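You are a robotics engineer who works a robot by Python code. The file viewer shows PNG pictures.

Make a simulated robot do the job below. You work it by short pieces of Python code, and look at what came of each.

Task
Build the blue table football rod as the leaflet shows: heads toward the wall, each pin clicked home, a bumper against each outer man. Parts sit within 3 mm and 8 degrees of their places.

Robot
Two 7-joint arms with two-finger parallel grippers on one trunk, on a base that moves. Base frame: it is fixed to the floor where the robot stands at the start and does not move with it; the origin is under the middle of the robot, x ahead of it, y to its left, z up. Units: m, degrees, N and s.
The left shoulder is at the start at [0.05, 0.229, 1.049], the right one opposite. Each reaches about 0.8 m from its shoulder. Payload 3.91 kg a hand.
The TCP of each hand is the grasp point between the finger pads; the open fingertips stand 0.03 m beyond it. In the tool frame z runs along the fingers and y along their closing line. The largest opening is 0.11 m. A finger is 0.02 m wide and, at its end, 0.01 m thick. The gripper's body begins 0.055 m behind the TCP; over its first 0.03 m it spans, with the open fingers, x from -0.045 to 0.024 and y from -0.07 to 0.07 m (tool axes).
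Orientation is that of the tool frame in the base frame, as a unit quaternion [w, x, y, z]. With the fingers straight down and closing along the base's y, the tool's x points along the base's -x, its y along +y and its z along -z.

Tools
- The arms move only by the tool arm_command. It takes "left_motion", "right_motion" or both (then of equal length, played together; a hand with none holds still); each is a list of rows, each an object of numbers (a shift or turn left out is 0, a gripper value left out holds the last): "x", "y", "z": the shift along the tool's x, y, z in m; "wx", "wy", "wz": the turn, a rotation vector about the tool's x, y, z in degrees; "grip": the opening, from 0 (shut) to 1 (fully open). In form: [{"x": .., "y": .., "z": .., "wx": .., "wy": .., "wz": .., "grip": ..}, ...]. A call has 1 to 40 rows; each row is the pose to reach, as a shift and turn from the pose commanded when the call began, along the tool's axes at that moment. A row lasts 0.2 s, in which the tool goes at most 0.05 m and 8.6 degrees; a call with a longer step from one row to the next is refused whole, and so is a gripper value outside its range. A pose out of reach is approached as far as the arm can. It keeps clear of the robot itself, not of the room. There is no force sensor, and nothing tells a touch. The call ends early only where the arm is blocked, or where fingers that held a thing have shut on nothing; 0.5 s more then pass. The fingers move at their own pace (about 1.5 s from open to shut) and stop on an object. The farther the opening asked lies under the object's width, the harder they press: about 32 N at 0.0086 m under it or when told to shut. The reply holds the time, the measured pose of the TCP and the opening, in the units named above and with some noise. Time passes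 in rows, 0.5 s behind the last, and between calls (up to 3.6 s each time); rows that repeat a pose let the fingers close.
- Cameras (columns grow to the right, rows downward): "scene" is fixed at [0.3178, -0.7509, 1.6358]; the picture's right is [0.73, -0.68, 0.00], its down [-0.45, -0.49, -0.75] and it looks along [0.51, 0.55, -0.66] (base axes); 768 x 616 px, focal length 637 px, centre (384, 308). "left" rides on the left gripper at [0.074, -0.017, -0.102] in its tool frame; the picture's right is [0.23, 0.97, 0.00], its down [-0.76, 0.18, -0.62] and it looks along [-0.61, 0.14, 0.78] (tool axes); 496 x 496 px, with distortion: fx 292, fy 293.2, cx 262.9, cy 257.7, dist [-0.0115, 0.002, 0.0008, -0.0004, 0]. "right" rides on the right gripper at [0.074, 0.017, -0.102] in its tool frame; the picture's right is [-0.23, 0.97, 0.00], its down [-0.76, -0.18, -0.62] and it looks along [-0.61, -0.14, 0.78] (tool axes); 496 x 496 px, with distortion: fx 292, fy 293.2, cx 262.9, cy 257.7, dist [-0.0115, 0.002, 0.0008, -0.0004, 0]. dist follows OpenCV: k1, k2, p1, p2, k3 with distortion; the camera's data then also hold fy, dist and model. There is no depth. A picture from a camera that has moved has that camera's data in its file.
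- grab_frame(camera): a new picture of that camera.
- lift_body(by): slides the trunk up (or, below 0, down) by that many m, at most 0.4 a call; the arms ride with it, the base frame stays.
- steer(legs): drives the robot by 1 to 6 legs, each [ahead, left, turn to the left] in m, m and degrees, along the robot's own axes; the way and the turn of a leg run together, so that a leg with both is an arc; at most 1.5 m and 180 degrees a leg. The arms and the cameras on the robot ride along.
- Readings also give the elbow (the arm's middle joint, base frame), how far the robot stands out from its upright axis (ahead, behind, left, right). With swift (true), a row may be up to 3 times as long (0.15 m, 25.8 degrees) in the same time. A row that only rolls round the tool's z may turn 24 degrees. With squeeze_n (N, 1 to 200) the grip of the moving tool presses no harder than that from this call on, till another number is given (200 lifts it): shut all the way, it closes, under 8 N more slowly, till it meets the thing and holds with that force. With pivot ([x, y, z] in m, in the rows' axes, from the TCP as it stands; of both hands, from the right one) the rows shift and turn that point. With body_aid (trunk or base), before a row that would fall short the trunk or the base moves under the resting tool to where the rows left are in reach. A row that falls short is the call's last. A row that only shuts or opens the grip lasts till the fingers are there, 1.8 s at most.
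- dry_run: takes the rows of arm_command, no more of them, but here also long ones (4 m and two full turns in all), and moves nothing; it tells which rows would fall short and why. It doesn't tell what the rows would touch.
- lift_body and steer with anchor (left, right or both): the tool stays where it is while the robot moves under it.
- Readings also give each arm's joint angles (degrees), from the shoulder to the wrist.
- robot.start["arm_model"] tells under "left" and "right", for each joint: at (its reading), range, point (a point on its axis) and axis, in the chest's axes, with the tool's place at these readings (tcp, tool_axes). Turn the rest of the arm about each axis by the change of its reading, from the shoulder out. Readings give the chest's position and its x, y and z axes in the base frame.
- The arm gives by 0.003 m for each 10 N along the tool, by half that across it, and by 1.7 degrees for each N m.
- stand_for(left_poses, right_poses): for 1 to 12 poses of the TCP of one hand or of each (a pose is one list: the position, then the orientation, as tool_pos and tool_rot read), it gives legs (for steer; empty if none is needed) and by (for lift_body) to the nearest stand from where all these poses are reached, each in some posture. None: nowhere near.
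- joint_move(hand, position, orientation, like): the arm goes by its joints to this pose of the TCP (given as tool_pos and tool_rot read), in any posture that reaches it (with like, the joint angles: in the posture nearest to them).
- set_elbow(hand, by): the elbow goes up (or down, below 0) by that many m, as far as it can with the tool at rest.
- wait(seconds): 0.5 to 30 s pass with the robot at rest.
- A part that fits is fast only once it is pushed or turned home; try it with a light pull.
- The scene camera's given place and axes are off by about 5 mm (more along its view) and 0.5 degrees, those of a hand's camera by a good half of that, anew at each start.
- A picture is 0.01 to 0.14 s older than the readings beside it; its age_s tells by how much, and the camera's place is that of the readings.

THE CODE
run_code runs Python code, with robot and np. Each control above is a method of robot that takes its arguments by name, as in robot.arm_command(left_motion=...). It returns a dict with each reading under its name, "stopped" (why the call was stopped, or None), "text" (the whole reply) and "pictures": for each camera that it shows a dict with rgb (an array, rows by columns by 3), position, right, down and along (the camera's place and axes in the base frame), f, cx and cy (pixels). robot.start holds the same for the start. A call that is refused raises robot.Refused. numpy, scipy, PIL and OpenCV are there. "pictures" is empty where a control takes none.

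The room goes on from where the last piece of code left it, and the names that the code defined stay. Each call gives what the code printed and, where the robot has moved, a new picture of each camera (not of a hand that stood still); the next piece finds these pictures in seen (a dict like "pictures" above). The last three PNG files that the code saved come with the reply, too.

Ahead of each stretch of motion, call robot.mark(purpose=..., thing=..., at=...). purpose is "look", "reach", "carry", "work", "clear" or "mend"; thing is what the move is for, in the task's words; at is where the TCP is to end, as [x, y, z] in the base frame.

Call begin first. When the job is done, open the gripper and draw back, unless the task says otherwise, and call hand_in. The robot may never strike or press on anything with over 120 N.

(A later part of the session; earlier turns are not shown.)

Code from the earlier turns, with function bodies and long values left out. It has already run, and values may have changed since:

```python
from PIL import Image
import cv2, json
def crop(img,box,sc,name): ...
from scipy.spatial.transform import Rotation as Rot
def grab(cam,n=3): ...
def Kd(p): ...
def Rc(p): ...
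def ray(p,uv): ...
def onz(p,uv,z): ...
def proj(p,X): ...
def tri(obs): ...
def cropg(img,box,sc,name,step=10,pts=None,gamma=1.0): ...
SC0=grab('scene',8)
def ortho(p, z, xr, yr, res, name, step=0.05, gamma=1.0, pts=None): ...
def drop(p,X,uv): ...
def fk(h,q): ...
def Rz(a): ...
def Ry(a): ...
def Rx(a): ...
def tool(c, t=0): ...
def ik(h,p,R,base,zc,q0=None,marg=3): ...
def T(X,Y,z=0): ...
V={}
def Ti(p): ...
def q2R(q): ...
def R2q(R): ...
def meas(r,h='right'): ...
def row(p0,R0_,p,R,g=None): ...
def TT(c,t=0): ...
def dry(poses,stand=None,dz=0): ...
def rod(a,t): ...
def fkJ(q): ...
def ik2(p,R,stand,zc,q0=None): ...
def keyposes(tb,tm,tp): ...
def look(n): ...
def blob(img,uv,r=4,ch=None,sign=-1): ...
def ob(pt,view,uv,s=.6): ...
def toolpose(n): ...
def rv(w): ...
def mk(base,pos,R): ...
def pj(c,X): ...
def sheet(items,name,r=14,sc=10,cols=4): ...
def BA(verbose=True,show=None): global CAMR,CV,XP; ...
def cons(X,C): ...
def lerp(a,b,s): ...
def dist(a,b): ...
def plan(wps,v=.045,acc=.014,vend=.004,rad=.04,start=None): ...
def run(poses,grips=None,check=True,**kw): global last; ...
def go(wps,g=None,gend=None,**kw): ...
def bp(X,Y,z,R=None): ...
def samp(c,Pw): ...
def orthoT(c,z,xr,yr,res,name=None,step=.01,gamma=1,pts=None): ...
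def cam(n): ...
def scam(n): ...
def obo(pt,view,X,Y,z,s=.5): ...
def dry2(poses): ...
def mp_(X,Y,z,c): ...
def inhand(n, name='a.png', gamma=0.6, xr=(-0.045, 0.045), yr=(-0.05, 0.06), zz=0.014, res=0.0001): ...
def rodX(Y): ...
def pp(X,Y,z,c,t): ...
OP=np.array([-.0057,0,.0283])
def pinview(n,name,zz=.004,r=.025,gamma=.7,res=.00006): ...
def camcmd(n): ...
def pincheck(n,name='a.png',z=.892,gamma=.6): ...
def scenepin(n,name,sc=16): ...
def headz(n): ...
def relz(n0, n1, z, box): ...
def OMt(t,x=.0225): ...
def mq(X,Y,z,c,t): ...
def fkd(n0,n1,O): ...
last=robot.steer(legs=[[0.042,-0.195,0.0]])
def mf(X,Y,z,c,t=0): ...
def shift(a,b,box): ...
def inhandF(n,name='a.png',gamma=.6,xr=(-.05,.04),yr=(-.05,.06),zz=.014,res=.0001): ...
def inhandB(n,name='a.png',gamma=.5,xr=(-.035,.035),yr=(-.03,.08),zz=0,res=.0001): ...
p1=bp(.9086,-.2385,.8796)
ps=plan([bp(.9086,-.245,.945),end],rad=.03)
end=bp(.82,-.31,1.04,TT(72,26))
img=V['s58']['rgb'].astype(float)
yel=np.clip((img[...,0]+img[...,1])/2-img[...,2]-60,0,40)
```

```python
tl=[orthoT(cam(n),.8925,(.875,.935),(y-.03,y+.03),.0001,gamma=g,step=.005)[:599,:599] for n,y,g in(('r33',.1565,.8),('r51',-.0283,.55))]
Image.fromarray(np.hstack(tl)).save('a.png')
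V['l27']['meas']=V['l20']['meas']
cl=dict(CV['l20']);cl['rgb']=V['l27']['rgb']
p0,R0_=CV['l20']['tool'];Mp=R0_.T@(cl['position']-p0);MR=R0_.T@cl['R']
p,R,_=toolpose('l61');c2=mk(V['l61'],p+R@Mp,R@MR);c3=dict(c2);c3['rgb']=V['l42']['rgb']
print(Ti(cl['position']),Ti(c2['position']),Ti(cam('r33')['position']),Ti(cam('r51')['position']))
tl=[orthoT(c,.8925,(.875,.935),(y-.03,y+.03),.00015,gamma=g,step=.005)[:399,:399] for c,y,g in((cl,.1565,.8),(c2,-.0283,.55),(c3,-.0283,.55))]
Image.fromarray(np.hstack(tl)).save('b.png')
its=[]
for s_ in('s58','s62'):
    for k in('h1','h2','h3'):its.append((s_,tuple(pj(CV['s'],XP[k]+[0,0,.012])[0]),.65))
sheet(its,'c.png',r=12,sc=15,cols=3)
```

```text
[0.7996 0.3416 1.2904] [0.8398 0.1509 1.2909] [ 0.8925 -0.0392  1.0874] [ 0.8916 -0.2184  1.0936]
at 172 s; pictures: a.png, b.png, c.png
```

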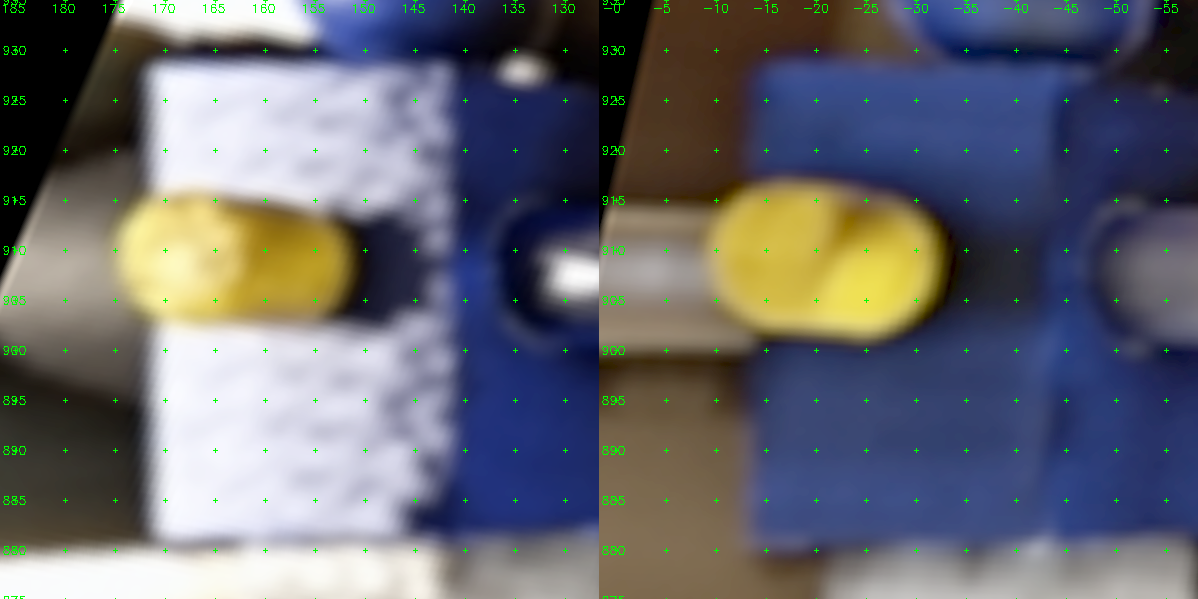

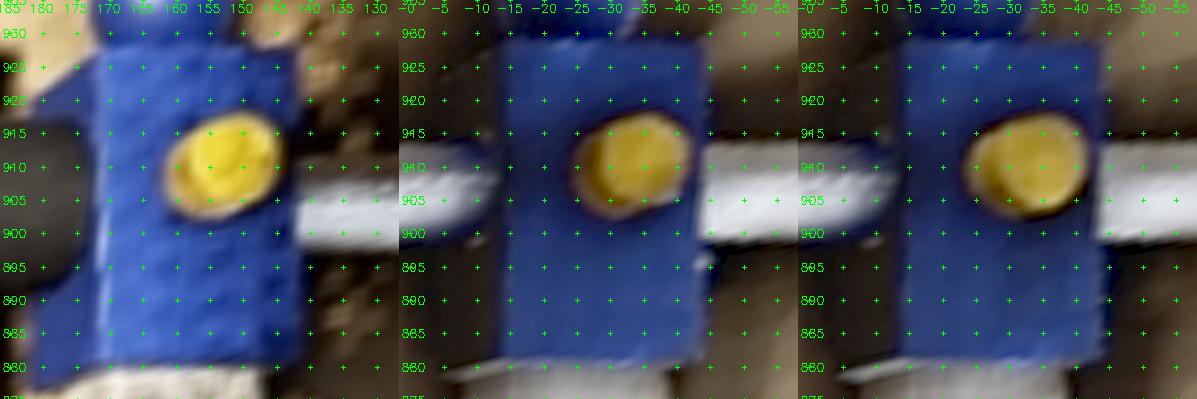

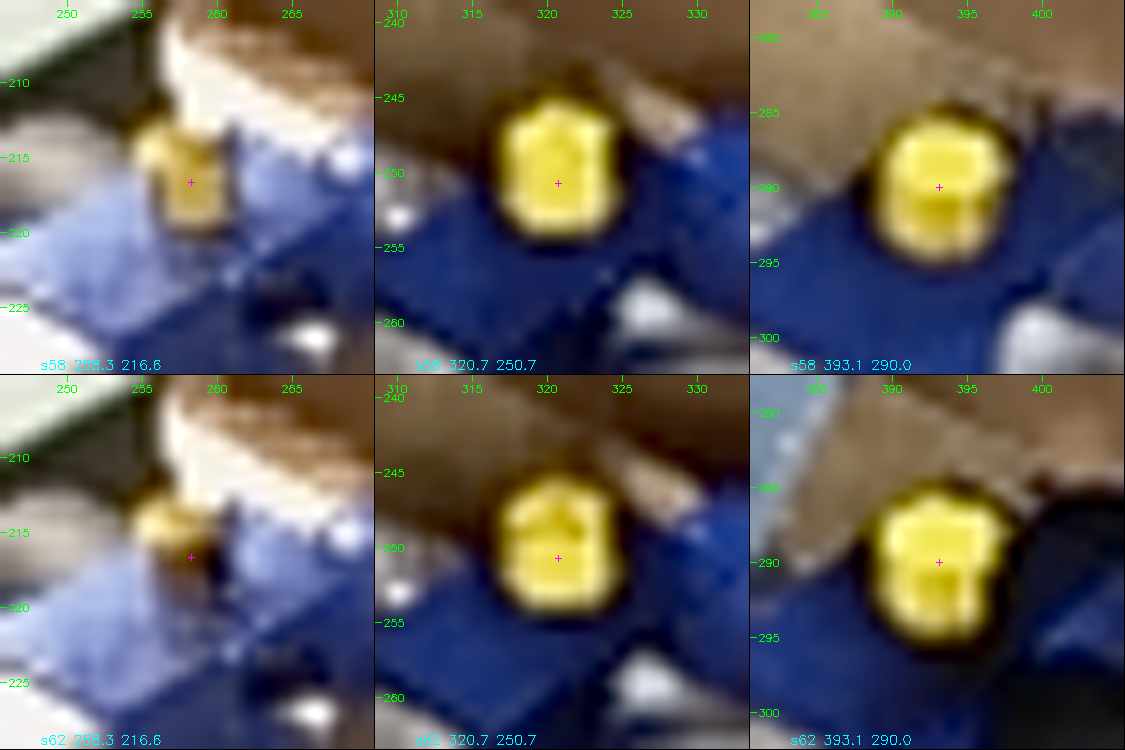

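```python
def rel6(n0,n1,patches):
    c0=cam(n0);pt,Rt=c0['tool'];hd=pt+Rt@OP
    G=lambda n:cv2.GaussianBlur(np.sqrt(V[n]['rgb'].astype(np.float32)),(0,0),1.0)
    A,B=G(n0),G(n1);PS=[]
    for (u0,v0,u1,v1),z in patches:
        uu,vv=np.meshgrid(np.arange(u0,u1),np.arange(v0,v1));uv=np.stack([uu,vv],-1).reshape(-1,1,2).astype(float)
        K,d=Kd(c0);n=cv2.undistortPoints(uv,K,d)[:,0];D=np.c_[n,np.ones(len(n))]@c0['R'].T
        X=c0['position']+D*((z-c0['position'][2])/D[:,2])[:,None];a=A[v0:v1,u0:u1].reshape(-1,3);PS.append((X,(a-a.mean(0))/a.std(),uu.shape))
    w0=np.degrees(Rot.from_matrix(cam(n1)['tool'][1]@Rt.T).as_rotvec())
    def f(x):
        Rr=rv(x[3:]);c=mk(c0,hd+x[:3]/1e3+Rr@(c0['position']-hd),Rr@c0['R']);r=[]
        for X,a,sh in PS:
            uv=pj(c,X).astype(np.float32).reshape(*sh,2);b=cv2.remap(B,uv[...,0],uv[...,1],cv2.INTER_CUBIC,borderMode=cv2.BORDER_REPLICATE).reshape(-1,3)
            r.append(((b-b.mean(0))/b.std()-a).ravel()/np.sqrt(a.size)*100)
        return np.concatenate(r+[(x[3:]-w0)/.1])
    x=np.r_[0,0,0,w0]
    for it in range(10):
        r0=f(x);h=np.array([.2,.2,.3,.06,.06,.06]);J=np.stack([(f(x+e*h)-f(x-e*h))/(2*h@e) for e in np.eye(6)],1);x=x-np.linalg.lstsq(J,r0,rcond=None)[0]
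    return x.round(2),w0.round(2)
print(rel6('r25','r26',[((125,62,255,200),.899),((286,160,330,204),.88),((25,4,80,50),.875),((165,275,192,305),.88),((85,5,165,105),.879)]))
print(rel6('r40','r41',[((4,4,75,75),.886),((458,95,493,175),.852),((284,158,328,202),.88),((170,278,195,308),.88),((110,70,225,195),.879),((315,245,350,285),.879)]))
print(rel6('r54','r55',[((4,195,42,335),.886),((30,5,100,48),.852),((195,5,235,42),.852),((375,5,415,34),.852),((245,140,290,185),.88),((60,205,215,248),.879),((320,195,490,238),.879)]))
tl=[orthoT(cam(n),.8925,(.875,.935),(y-.03,y+.03),.00015,gamma=g,step=.005)[:399,:399] for n,y,g in(('r38',.1565,.7),('r52',-.0283,.55),('r62',-.2132,.55))]
Image.fromarray(np.hstack(tl)).save('a.png');print([Ti(cam(n)['position']) for n in('r38','r52','r62')])
```

```text
(array([ 0.13,  0.11,  0.07, -0.52,  0.65,  0.03]), array([-0.5 ,  0.7 , -0.02]))
(array([-0.01, -0.48,  0.2 , -0.04,  0.2 ,  0.01]), array([-0.42,  0.72,  0.03]))
(array([ 0.06,  0.01, -0.25, -0.24,  0.75,  0.09]), array([-0.11,  0.97,  0.06]))
[array([ 0.9268, -0.0308,  1.0792]), array([ 0.9209, -0.228 ,  1.0786]), array([ 0.8394, -0.3116,  1.1851])]
at 172 s; pictures: a.png
```

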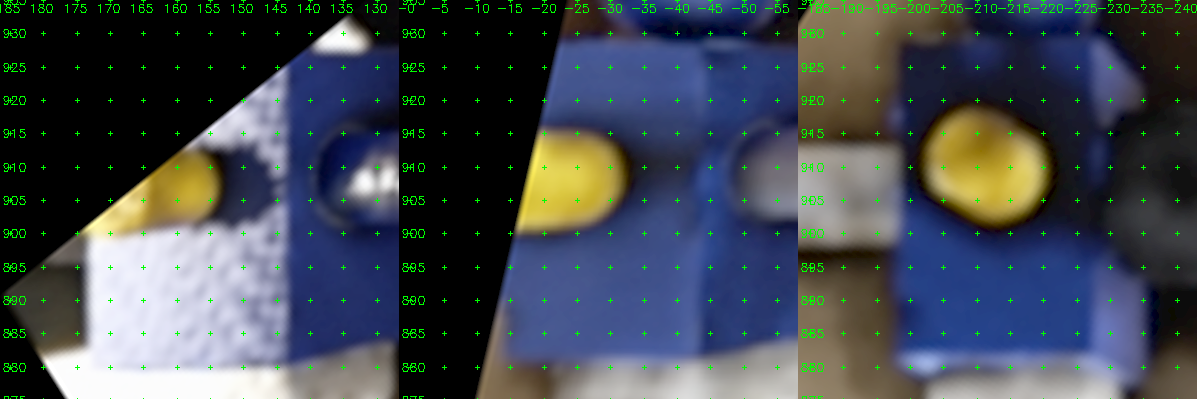

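```python
OE=np.array([-.01,0,.03]);CE=80;TE=20
def pe(X,Y,z): R=TT(CE,TE);return (T(X,Y,z)-R@OE,R)
print(dry2([pe(.9,-.04,.96),pe(.908,-.028,.912),pe(.908,-.024,.884)]))
robot.mark(purpose='mend',thing='second pin',at=pe(.908,-.0285,.904)[0].tolist())
go([pe(.9,-.04,.965),pe(.908,-.0285,.912)],g=0,vend=.003)
look('r63');V['s63']=grab('scene',8)
orthoT(camcmd('r63'),.904,(.87,.95),(-.07,.01),.0001,'a.png',gamma=.5,step=.005,pts=[(.908,-.0285)])
cropg(V['s63']['rgb'],(295,220,350,275),16,'b.png',5,gamma=.7,pts=pj(CV['s'],[T(.908,-.0285,.912)]))
```

```text
every row is in reach
12 rows; stopped None | at [ 0.9099 -0.0293  0.9452] err [2.1 0.1 1.6] [ 0.21 -0.06 -0.25] gap 0.0004 q [83.3, -9.3, -85.9, 64.1, -95.7, 71.7, -7.3] chest 1.1501
r63 meas -cmd [2.1 0.1 1.6] [ 0.21 -0.06 -0.25]
r63 camtool -cmd [ 0.9 -0.6 -0.1] [ 0.2   0.06 -0.1 ]
at 175 s; pictures: scene, right, a.png, b.png
```

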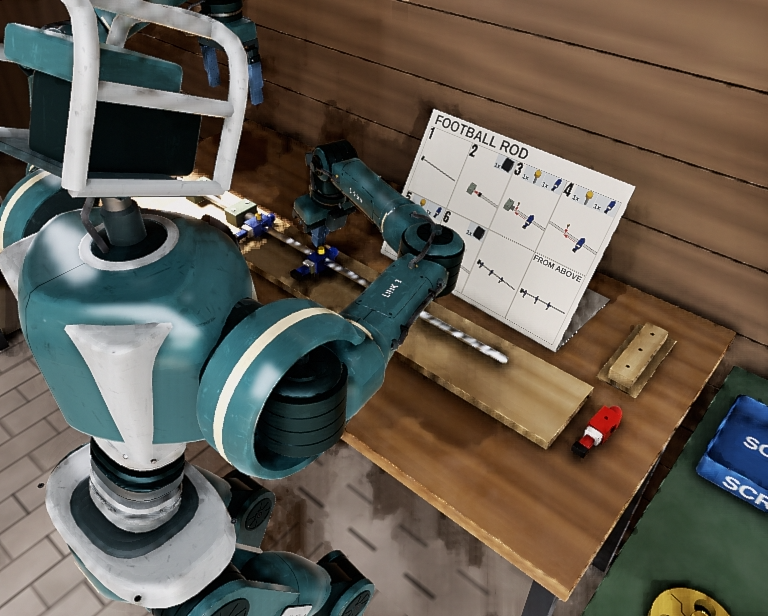

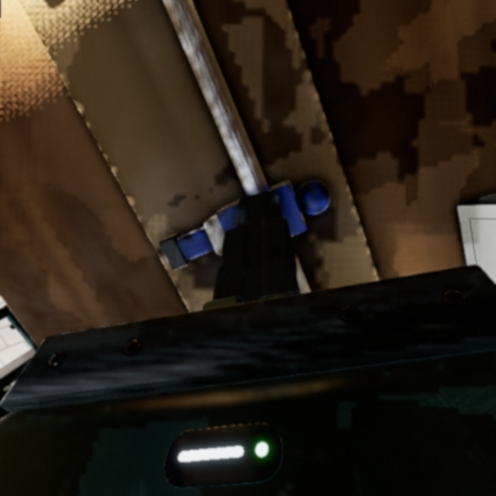

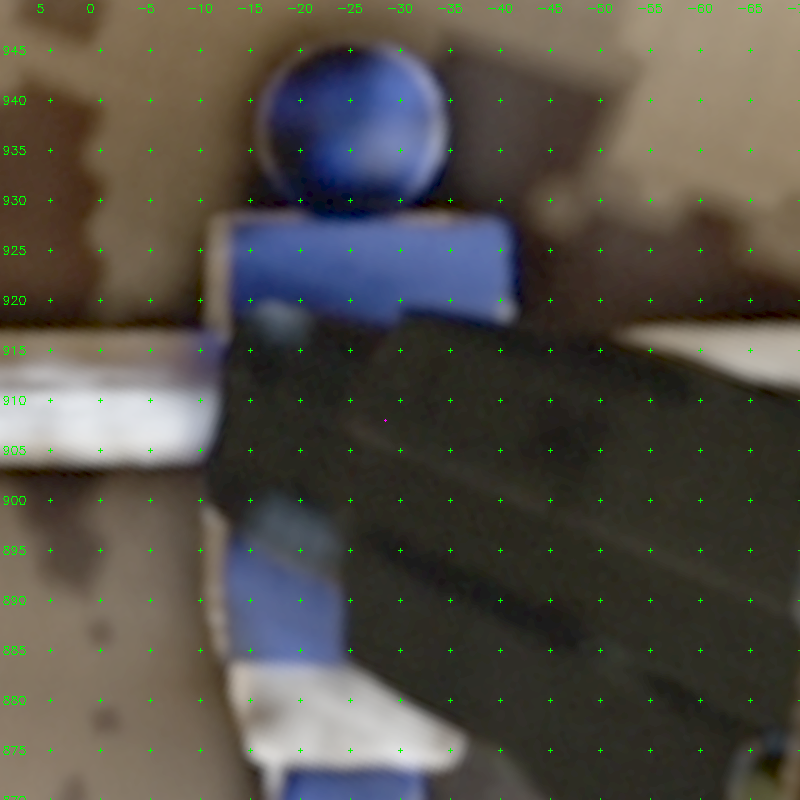

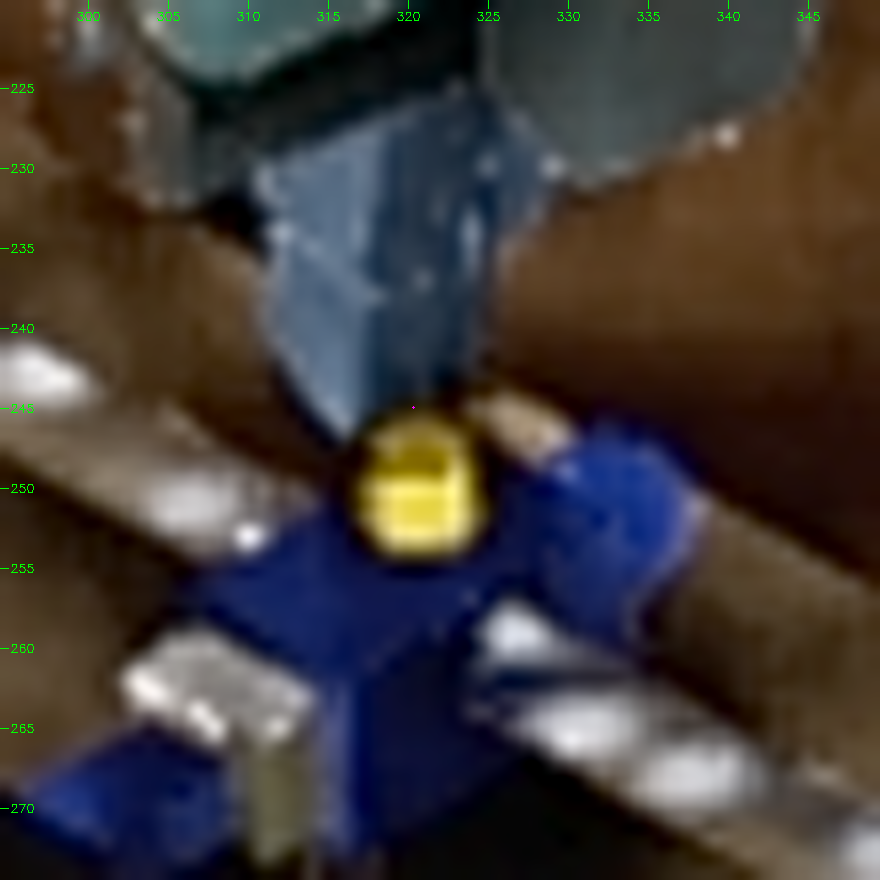

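```python
H=np.array([.9075,-.0285]);u=np.array([np.cos(np.radians(CE)),np.sin(np.radians(CE))])
def edgez(n): p,R,_=toolpose(n);return (p+R@OE)[2]
run([pe(*H,z) for z in(.909,.906,.9035,.9015)])
look('r64');V['s64']=grab('scene',8);z0=edgez('r64');print(z0)
assert .902<z0<.909
def pf(F): return pe(*(H+u*.048e-3*F),z0-.2825e-3*F)
run([pf(F) for F in(22,32,42,52,60)])
look('r65');V['s65']=grab('scene',8);print(edgez('r65'))
PA=[((155,225,222,280),.886),((292,170,340,220),.88),((180,20,245,170),.879),((462,195,493,260),.852)]
print(rel6('r64','r65',PA))
sheet([(s_,(320.7,250.7),.65) for s_ in('s63','s64','s65')],'a.png',r=13,sc=14,cols=3)
```

```text
4 rows; stopped None | at [ 0.9077 -0.0292  0.9377] err [0.3 0.2 4.6] [ 0.27 -0.18 -0.1 ] gap 0.0004 q [82.5, -9.3, -86.3, 64.1, -96.2, 70.9, -7.4] chest 1.1502
r64 meas -cmd [0.3 0.2 4.6] [ 0.27 -0.18 -0.1 ]
r64 camtool -cmd [ 0.6 -0.4  4.6] [ 0.35 -0.24 -0.17]
0.9060756671888681
5 rows; stopped None | at [ 0.9085 -0.0294  0.935 ] err [ 0.6 -2.9 14.3] [ 0.43 -0.21 -0.1 ] gap 0.0004 q [82.2, -9.6, -86.5, 63.3, -96.4, 70.6, -7.7] chest 1.151
r65 meas -cmd [ 0.6 -2.9 14.3] [ 0.43 -0.21 -0.1 ]
r65 camtool -cmd [-0.3 -3.4 14.7] [ 0.37 -0.39 -0.12]
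0.9035922116329788
(array([ 0.01,  0.18, -2.42,  0.13, -0.25, -0.06]), array([ 0.1 , -0.08,  0.02]))
at 177 s; pictures: scene, right, a.png
```

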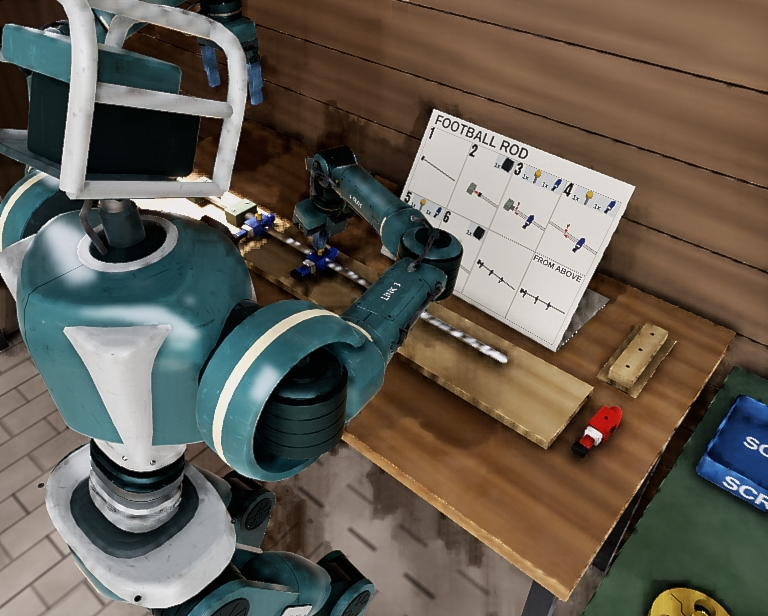

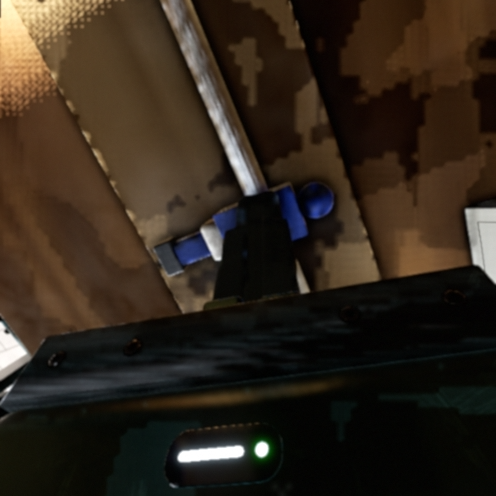

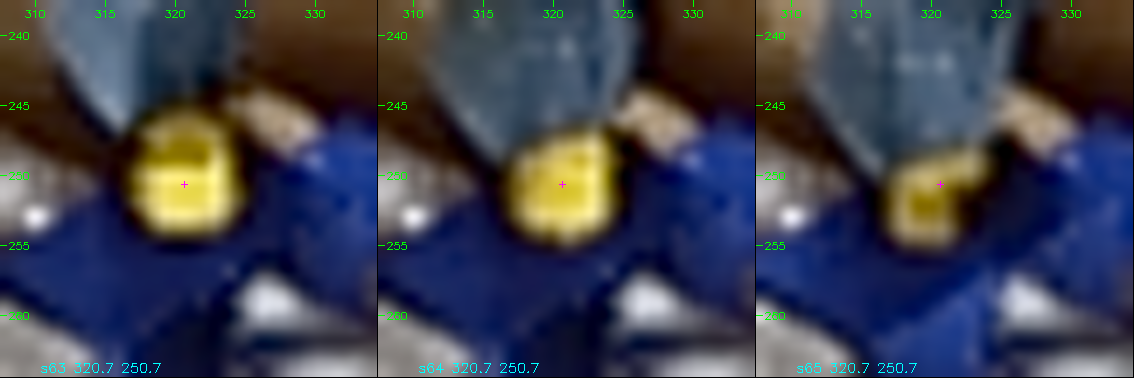

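```python
z0=.9036
run([pf(F) for F in(60,70)])
look('r66');print(edgez('r66'),rel6('r65','r66',PA))
run([pf(F) for F in(50,30,16)])
look('r67');V['s67']=grab('scene',8);print(edgez('r67'),rel6('r66','r67',PA),rel6('r64','r67',PA))
sheet([(s_,(320.7,250.7),.65) for s_ in('s63','s64','s67')],'a.png',r=13,sc=14,cols=3)
```

```text
2 rows; stopped None | at [ 0.9084 -0.0293  0.9349] err [ 0.5 -3.2 19.5] [ 0.41 -0.36 -0.13] gap 0.0004 q [82.1, -9.7, -86.5, 63.1, -96.4, 70.4, -7.9] chest 1.1513
r66 meas -cmd [ 0.5 -3.2 19.5] [ 0.41 -0.36 -0.13]
r66 camtool -cmd [ 1.  -2.4 20.5] [ 0.67 -0.48 -0.1 ]
0.9038003265093986 (array([-0.03,  0.02, -0.14,  0.14, -0.12,  0.02]), array([ 0.15, -0.11, -0.01]))
3 rows; stopped None | at [ 0.9086 -0.0293  0.9352] err [ 1.1 -0.7  4.5] [ 0.2  -0.05 -0.32] gap 0.0004 q [82.4, -9.5, -86.5, 63.6, -96.1, 71.0, -7.6] chest 1.1504
r67 meas -cmd [ 1.1 -0.7  4.5] [ 0.2  -0.05 -0.32]
r67 camtool -cmd [0.2 0.1 4.8] [ 0.23 -0.07 -0.11]
0.9037380794910425 (array([ 0.03, -0.29,  0.05, -0.31,  0.34,  0.08]), array([-0.37,  0.32, -0.1 ])) (array([ 0.05,  0.02, -2.45, -0.17,  0.03,  0.05]), array([-0.11,  0.14, -0.08]))
at 179 s; pictures: scene, a.png
```

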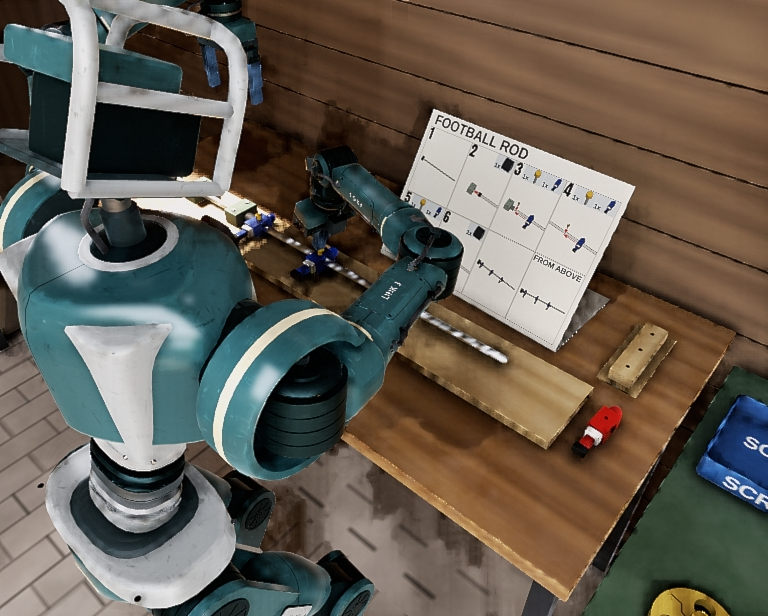

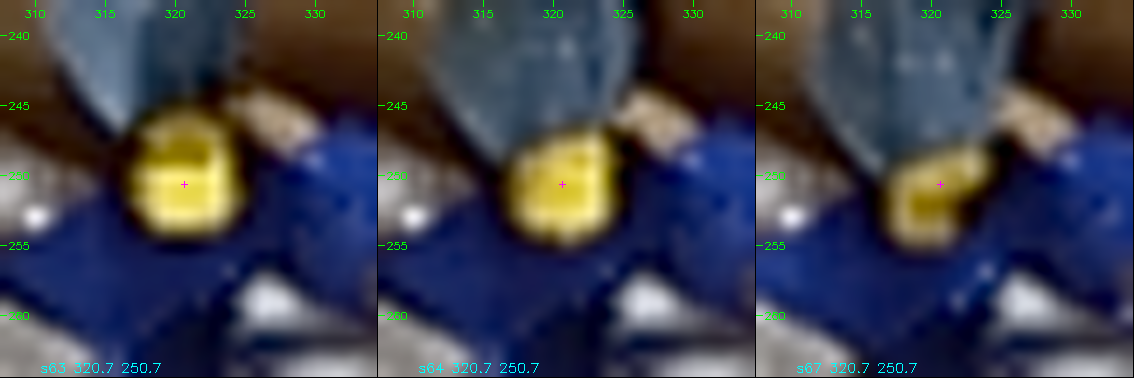

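```python
H3=np.array([.9083,-.2135])
lp,lR,_=toolpose('l61');l2=meas(last,'left');lp=(2*lp+l2[0])/3;print(Ti(lp))
LC=[lp.copy(),lR.copy()]
lt=T(.9076,.1565,.945)
ps=plan([pe(*H,.932),pe(*H3,.932),pe(*H3,.912)],v=.035,acc=.01,vend=.003,rad=.015);n=len(ps)
ss=[(1-np.cos(np.pi*(i+1)/n))/2 for i in range(n)]
lrows=[row(*LC,lp+(lt-lp)*s,lR,0 if i==0 else None) for i,s in enumerate(ss)]
t=robot.dry_run(left_motion=lrows+[row(*LC,lt-[0,0,.035],lR)])['text'];print(n,t);assert 'every row' in t
robot.mark(purpose='mend',thing='third and first pins',at=pe(*H3,.904)[0].tolist())
run(ps,left_motion=lrows);LC[0]=lt.copy()
def lookL(n):
    V[n]=grab('left',4);V[n]['meas']=meas(last,'left');p,R,_=toolpose(n);print(n,'tip',Ti(p+R@[0,0,.03]),'err',(Ti(p-LC[0])*1e3).round(1),last['left_finger_gap']);return (p+R@[0,0,.03])[2]
look('r68');lookL('l68');V['s68']=grab('scene',8)
sheet([('s68',tuple(pj(CV['s'],XP[k]+[0,0,.012])[0]),.65) for k in('h1','h2','h3')],'a.png',r=16,sc=12,cols=3)
```

```text
[0.9059 0.1656 1.1932]
11 every row is in reach
11 rows; stopped None | at [ 0.9093 -0.2156  0.9447] err [ 1.1 -1.2  1.1] [ 0.2  -0.05 -0.32] gap 0.0004 q [81.5, 24.4, -84.2, 95.1, -93.9, 73.0, -10.2] chest 1.1509
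r68 meas -cmd [ 1.1 -1.2  1.1] [ 0.2  -0.05 -0.32]
r68 camtool -cmd [ 0.5 -0.8  1.2] [ 0.18 -0.05 -0.09]
l68 tip [0.9083 0.1559 0.9134] err [ 0.7 -0.7 -1.6] 0.0
at 181 s; pictures: scene, right, left, a.png
```

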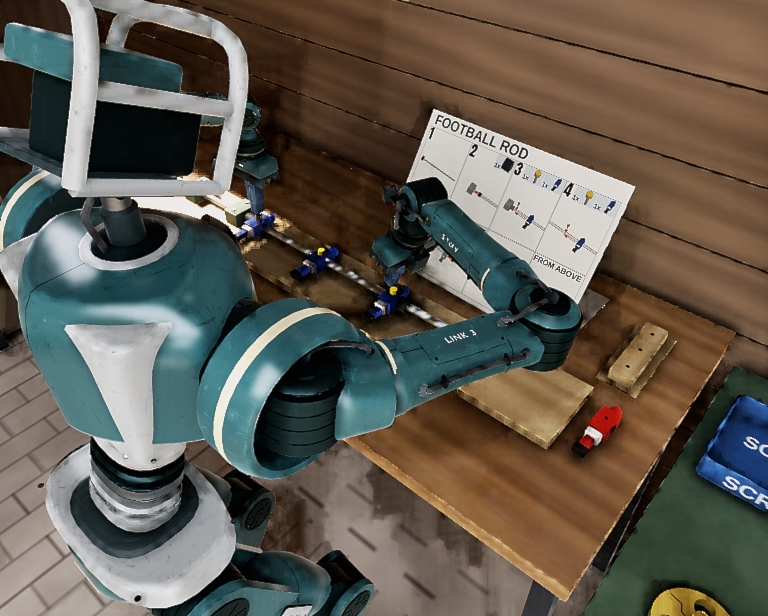

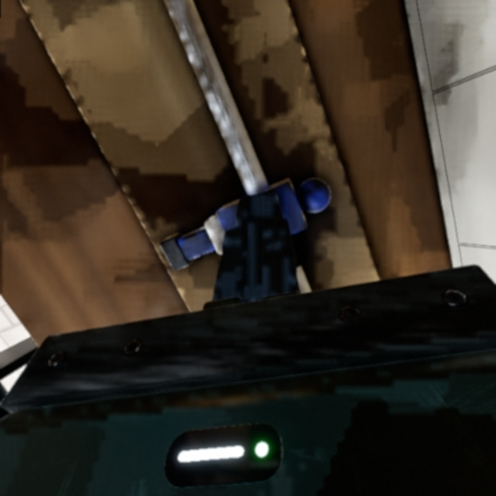

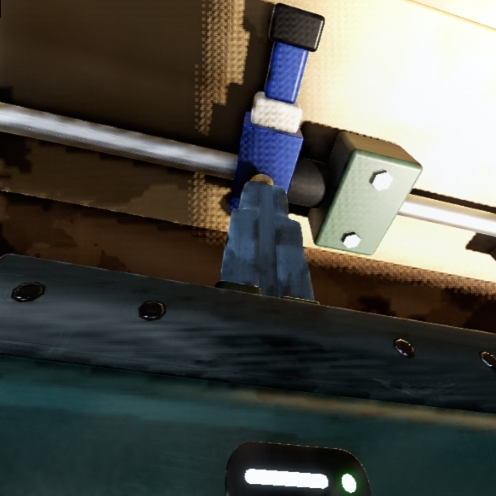

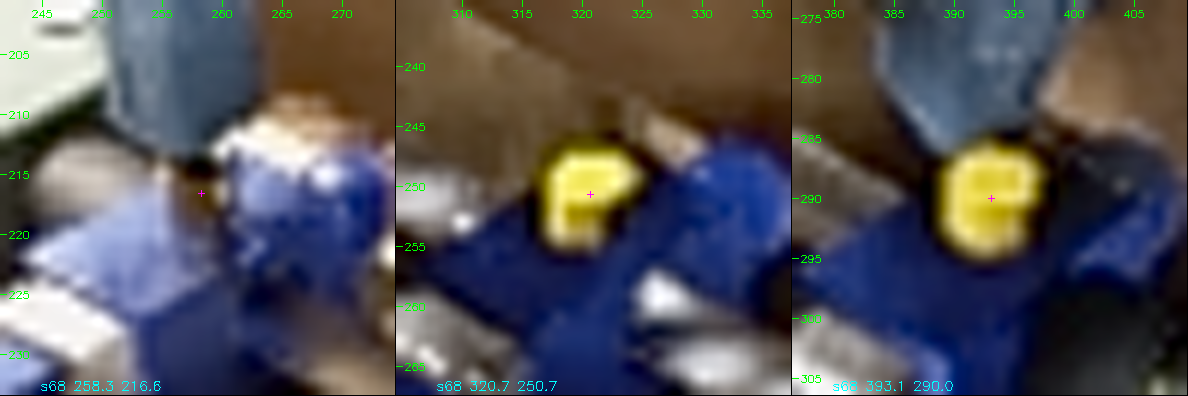

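```python
def runL(zs,xy=(.9073,.157),g=None):
    global last
    P_=[T(*xy,z+.03) for z in zs];last=robot.arm_command(left_motion=[row(*LC,p,LC[1],g) for p in P_]);LC[0]=P_[-1];print('stopped',last['stopped']);assert not last['stopped']
robot.mark(purpose='mend',thing='first pin',at=T(.9076,.1565,.9337).tolist())
runL([.911,.907,.904,.9015]);z1=lookL('l69');assert .901<z1<.909
runL([.898,.8945,.891,.888,.8855]);z2=lookL('l70')
runL([.891,.897,.9015]);z3=lookL('l71')
def camL(n): p,R,_=toolpose(n);c=mk(V[n],p+R@Mp,R@MR);c['tool']=(p,R);return c
cam_r=cam
cam=lambda n:camL(n) if n[0]=='l' else cam_r(n)
PL=[((325,145,425,255),.899),((262,4,330,55),.888),((248,85,305,135),.889),((60,108,225,185),.879)]
print(rel6('l69','l70',PL),rel6('l69','l71',PL))
sheet([(n,(265,160),.6) for n in('l68','l69','l71')],'a.png',r=40,sc=5,cols=3)
```

```text
stopped None
l69 tip [0.9075 0.1563 0.905 ] err [ 0.1 -0.8  3.5] 0.0
stopped None
l70 tip [0.9065 0.1565 0.9032] err [-1.1 -0.7 17.7] 0.0
stopped None
l71 tip [0.907  0.157  0.9036] err [-0.2 -0.1  2.1] 0.0
(array([ 0.02,  0.09, -1.97,  0.28, -0.37,  0.01]), array([ 0.26, -0.49, -0.07])) (array([ 0.01,  0.15, -1.97,  0.16,  0.28,  0.05]), array([ 0.05,  0.24, -0.03]))
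at 184 s; pictures: scene, left, a.png
```

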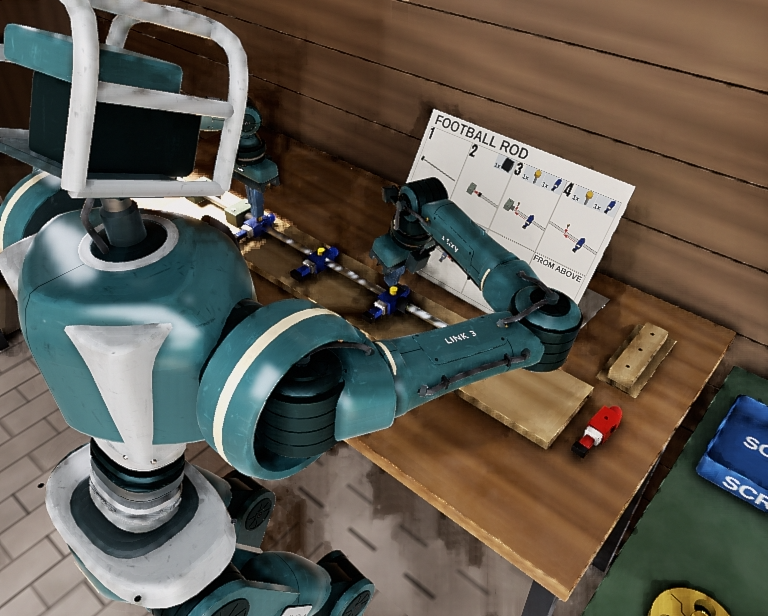

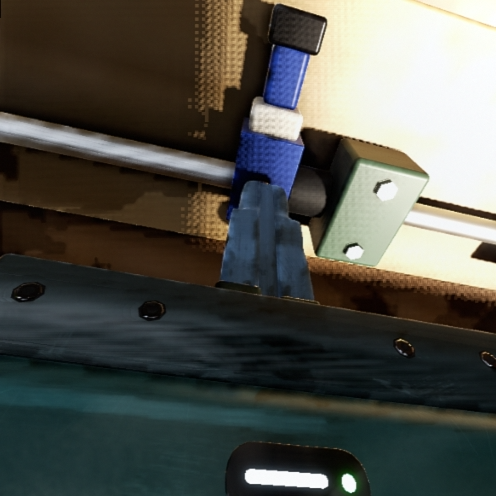

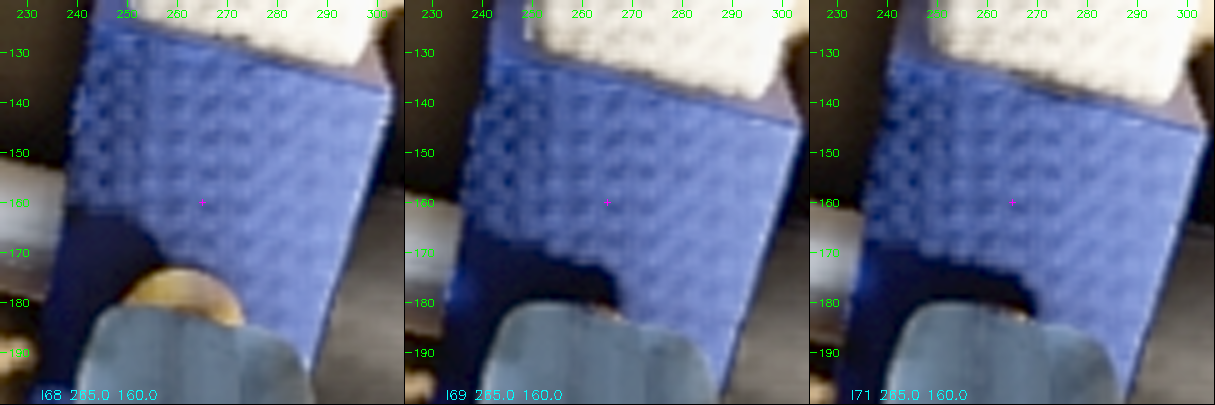

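```python
H=np.array([.9080,-.2130])
robot.mark(purpose='mend',thing='third pin',at=pe(*H,.9037)[0].tolist())
P_=[T(.9073,.157,z+.03) for z in(.907,.92,.94,.95)]
run([pe(*H,z) for z in(.909,.906,.9035,.9015)],left_motion=[row(*LC,p,LC[1]) for p in P_]);LC[0]=P_[-1]
look('r72');print(edgez('r72'));assert .902<edgez('r72')<.909
run([pf(F) for F in(20,32,44,56,66)])
look('r73');PA3=PA[:3];print(edgez('r73'),rel6('r72','r73',PA3))
print('against the middle pin',rel6('r66','r73',PA[:2]))
```

```text
4 rows; stopped None | at [ 0.9085 -0.2144  0.9365] err [ 0.6 -0.5  3.4] [ 0.36 -0.12 -0.09] gap 0.0004 q [80.8, 24.3, -84.5, 95.0, -94.6, 72.2, -10.4] chest 1.1495
r72 meas -cmd [ 0.6 -0.5  3.4] [ 0.36 -0.12 -0.09]
r72 camtool -cmd [-0.2 -0.2  4.5] [ 0.45 -0.09 -0.1 ]
0.9054289080579084
5 rows; stopped None | at [ 0.9092 -0.2139  0.9355] err [ 0.8 -3.2 18.9] [ 0.37 -0.65 -0.34] gap 0.0004 q [80.5, 24.1, -84.6, 94.6, -95.2, 71.9, -10.4] chest 1.149
r73 meas -cmd [ 0.8 -3.2 18.9] [ 0.37 -0.65 -0.34]
r73 camtool -cmd [-0.1 -1.4 18.1] [ 0.58 -0.64 -0.17]
0.9034947288403534 (array([ 0.24,  0.85, -1.24,  0.09, -0.18,  0.16]), array([ 0.13, -0.53, -0.16]))
against the middle pin (array([-0.44,  0.23, -0.72, -0.19, -0.34, -0.52]), array([-0.04, -0.23, -0.14]))
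at 187 s; pictures: scene, right, left
```

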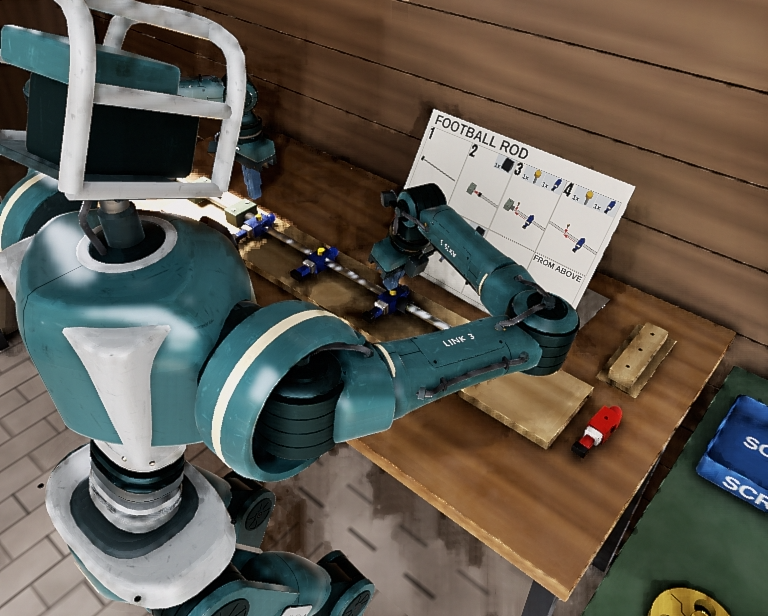

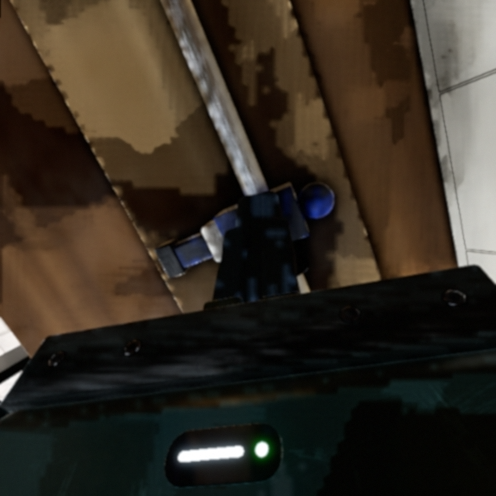

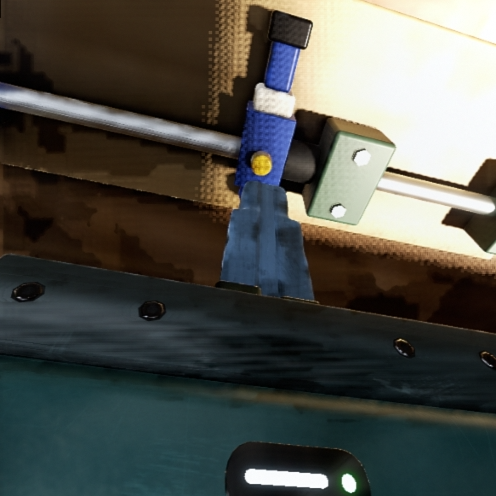

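```python
end=pp(.85,-.41,1.0,15,28)
a=pe(*H,.906)
ps=[pf(40),pf(12),a]+plan([pe(*H,.95),end],start=a,rad=.03);n=len(ps)
lt=T(.87,.17,1.08);ss=[(1-np.cos(np.pi*(i+1)/n))/2 for i in range(n)]
lrows=[row(*LC,LC[0]+(lt-LC[0])*s,LC[1],1.0 if i==3 else None) for i,s in enumerate(ss)]
assert 'every row' in robot.dry_run(left_motion=lrows)['text']
robot.mark(purpose='clear',thing='finished rod',at=end[0].tolist())
run(ps,{6:1.0},left_motion=lrows);LC[0]=lt
look('r74');V['r74']['rgb']=grab('right',10)['rgb'];lookL('l74');V['s74']=grab('scene',8)
tl=[orthoT(cam(n),.8935,(.87,.95),(y-.045,y+.045),.0002,gamma=g,step=.005*2)[:399,:449] for n,y,g in(('l74',.1565,.8),('l74',-.0283,.55),('r74',-.2132,.5))]
Image.fromarray(np.hstack(tl)).save('a.png');print([Ti(cam(n)['position']) for n in('l74','r74')])
cropg(V['s74']['rgb'],(215,190,445,335),5,'b.png',20,gamma=.7)
```

```text
16 rows; stopped None | at [ 0.8433 -0.412   1.0273] err [ 1.3  0.1 -0.4] [ 0.03 -0.18  0.17] gap 0.1102 q [88.1, 63.1, -77.4, 134.8, -106.5, 82.8, 56.6] chest 1.1492
r74 meas -cmd [ 1.3  0.1 -0.4] [ 0.03 -0.18  0.17]
r74 camtool -cmd [-0.2 -1.1 -0.6] [-0.18 -0.22  0.24]
l74 tip [0.8698 0.1699 1.0491] err [-0.1 -0.  -0.9] 0.1099
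[array([0.8036, 0.1559, 1.1775]), array([ 0.8624, -0.4262,  1.1526])]
at 191 s; pictures: scene, right, left, a.png, b.png
```

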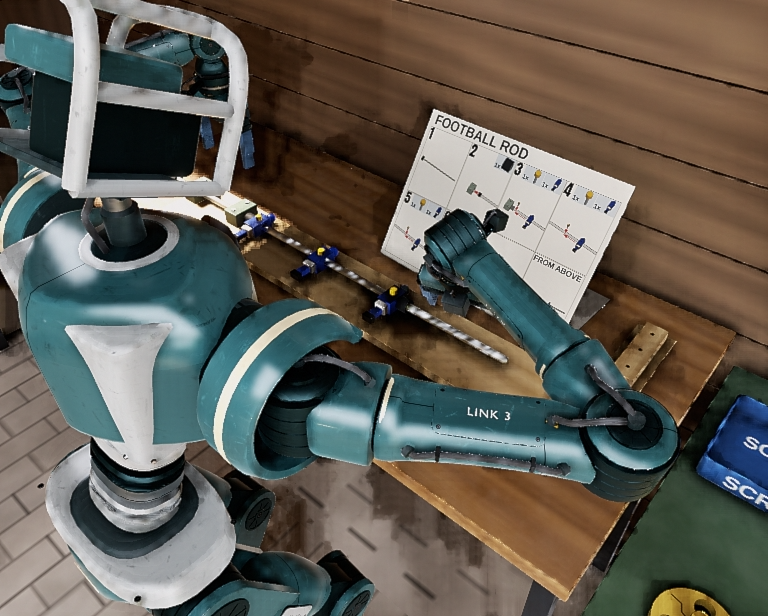

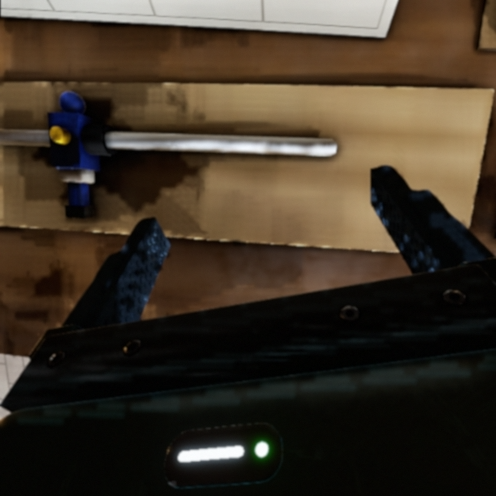

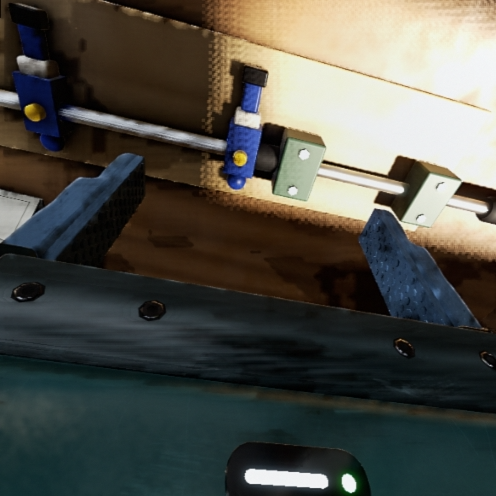

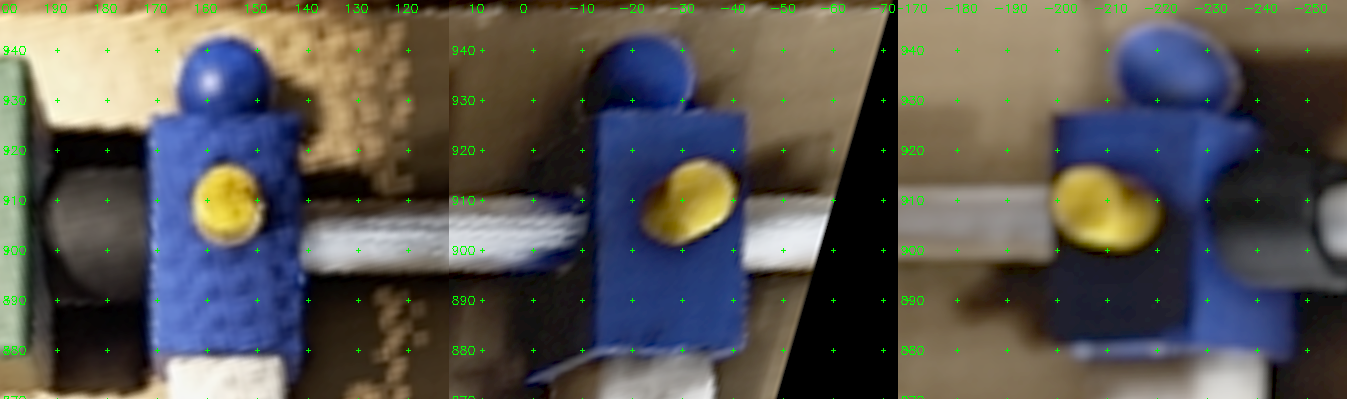

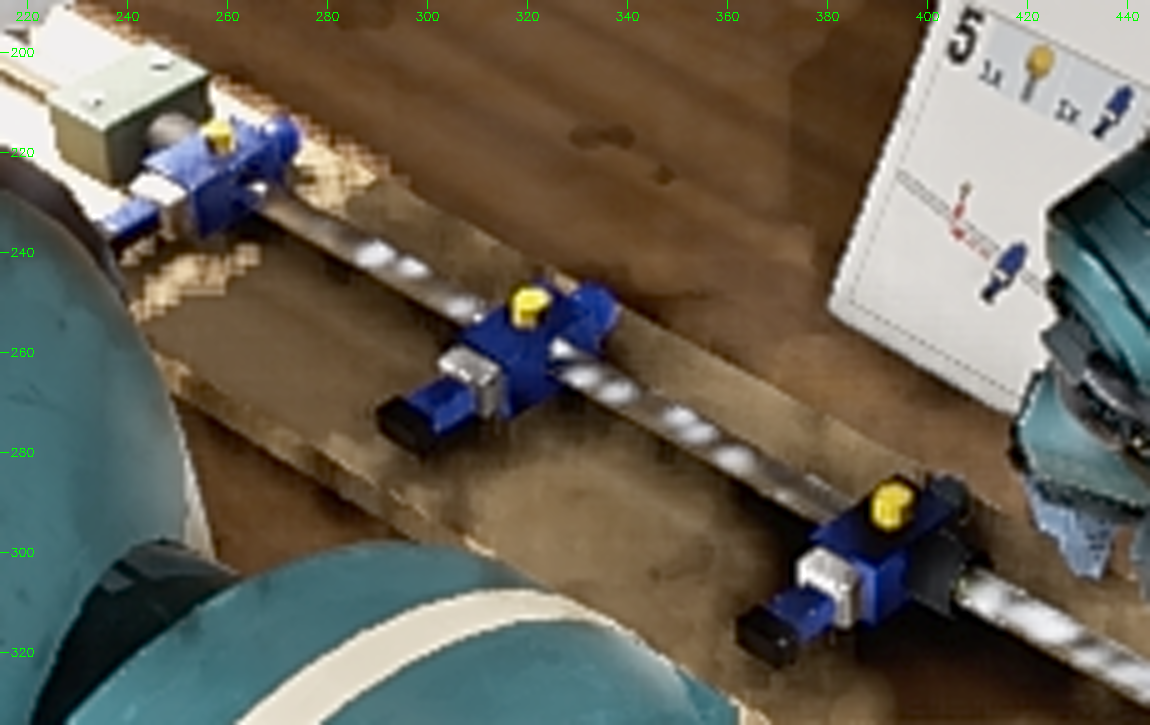

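Request:
hand_in()

```text
Handed in.
```

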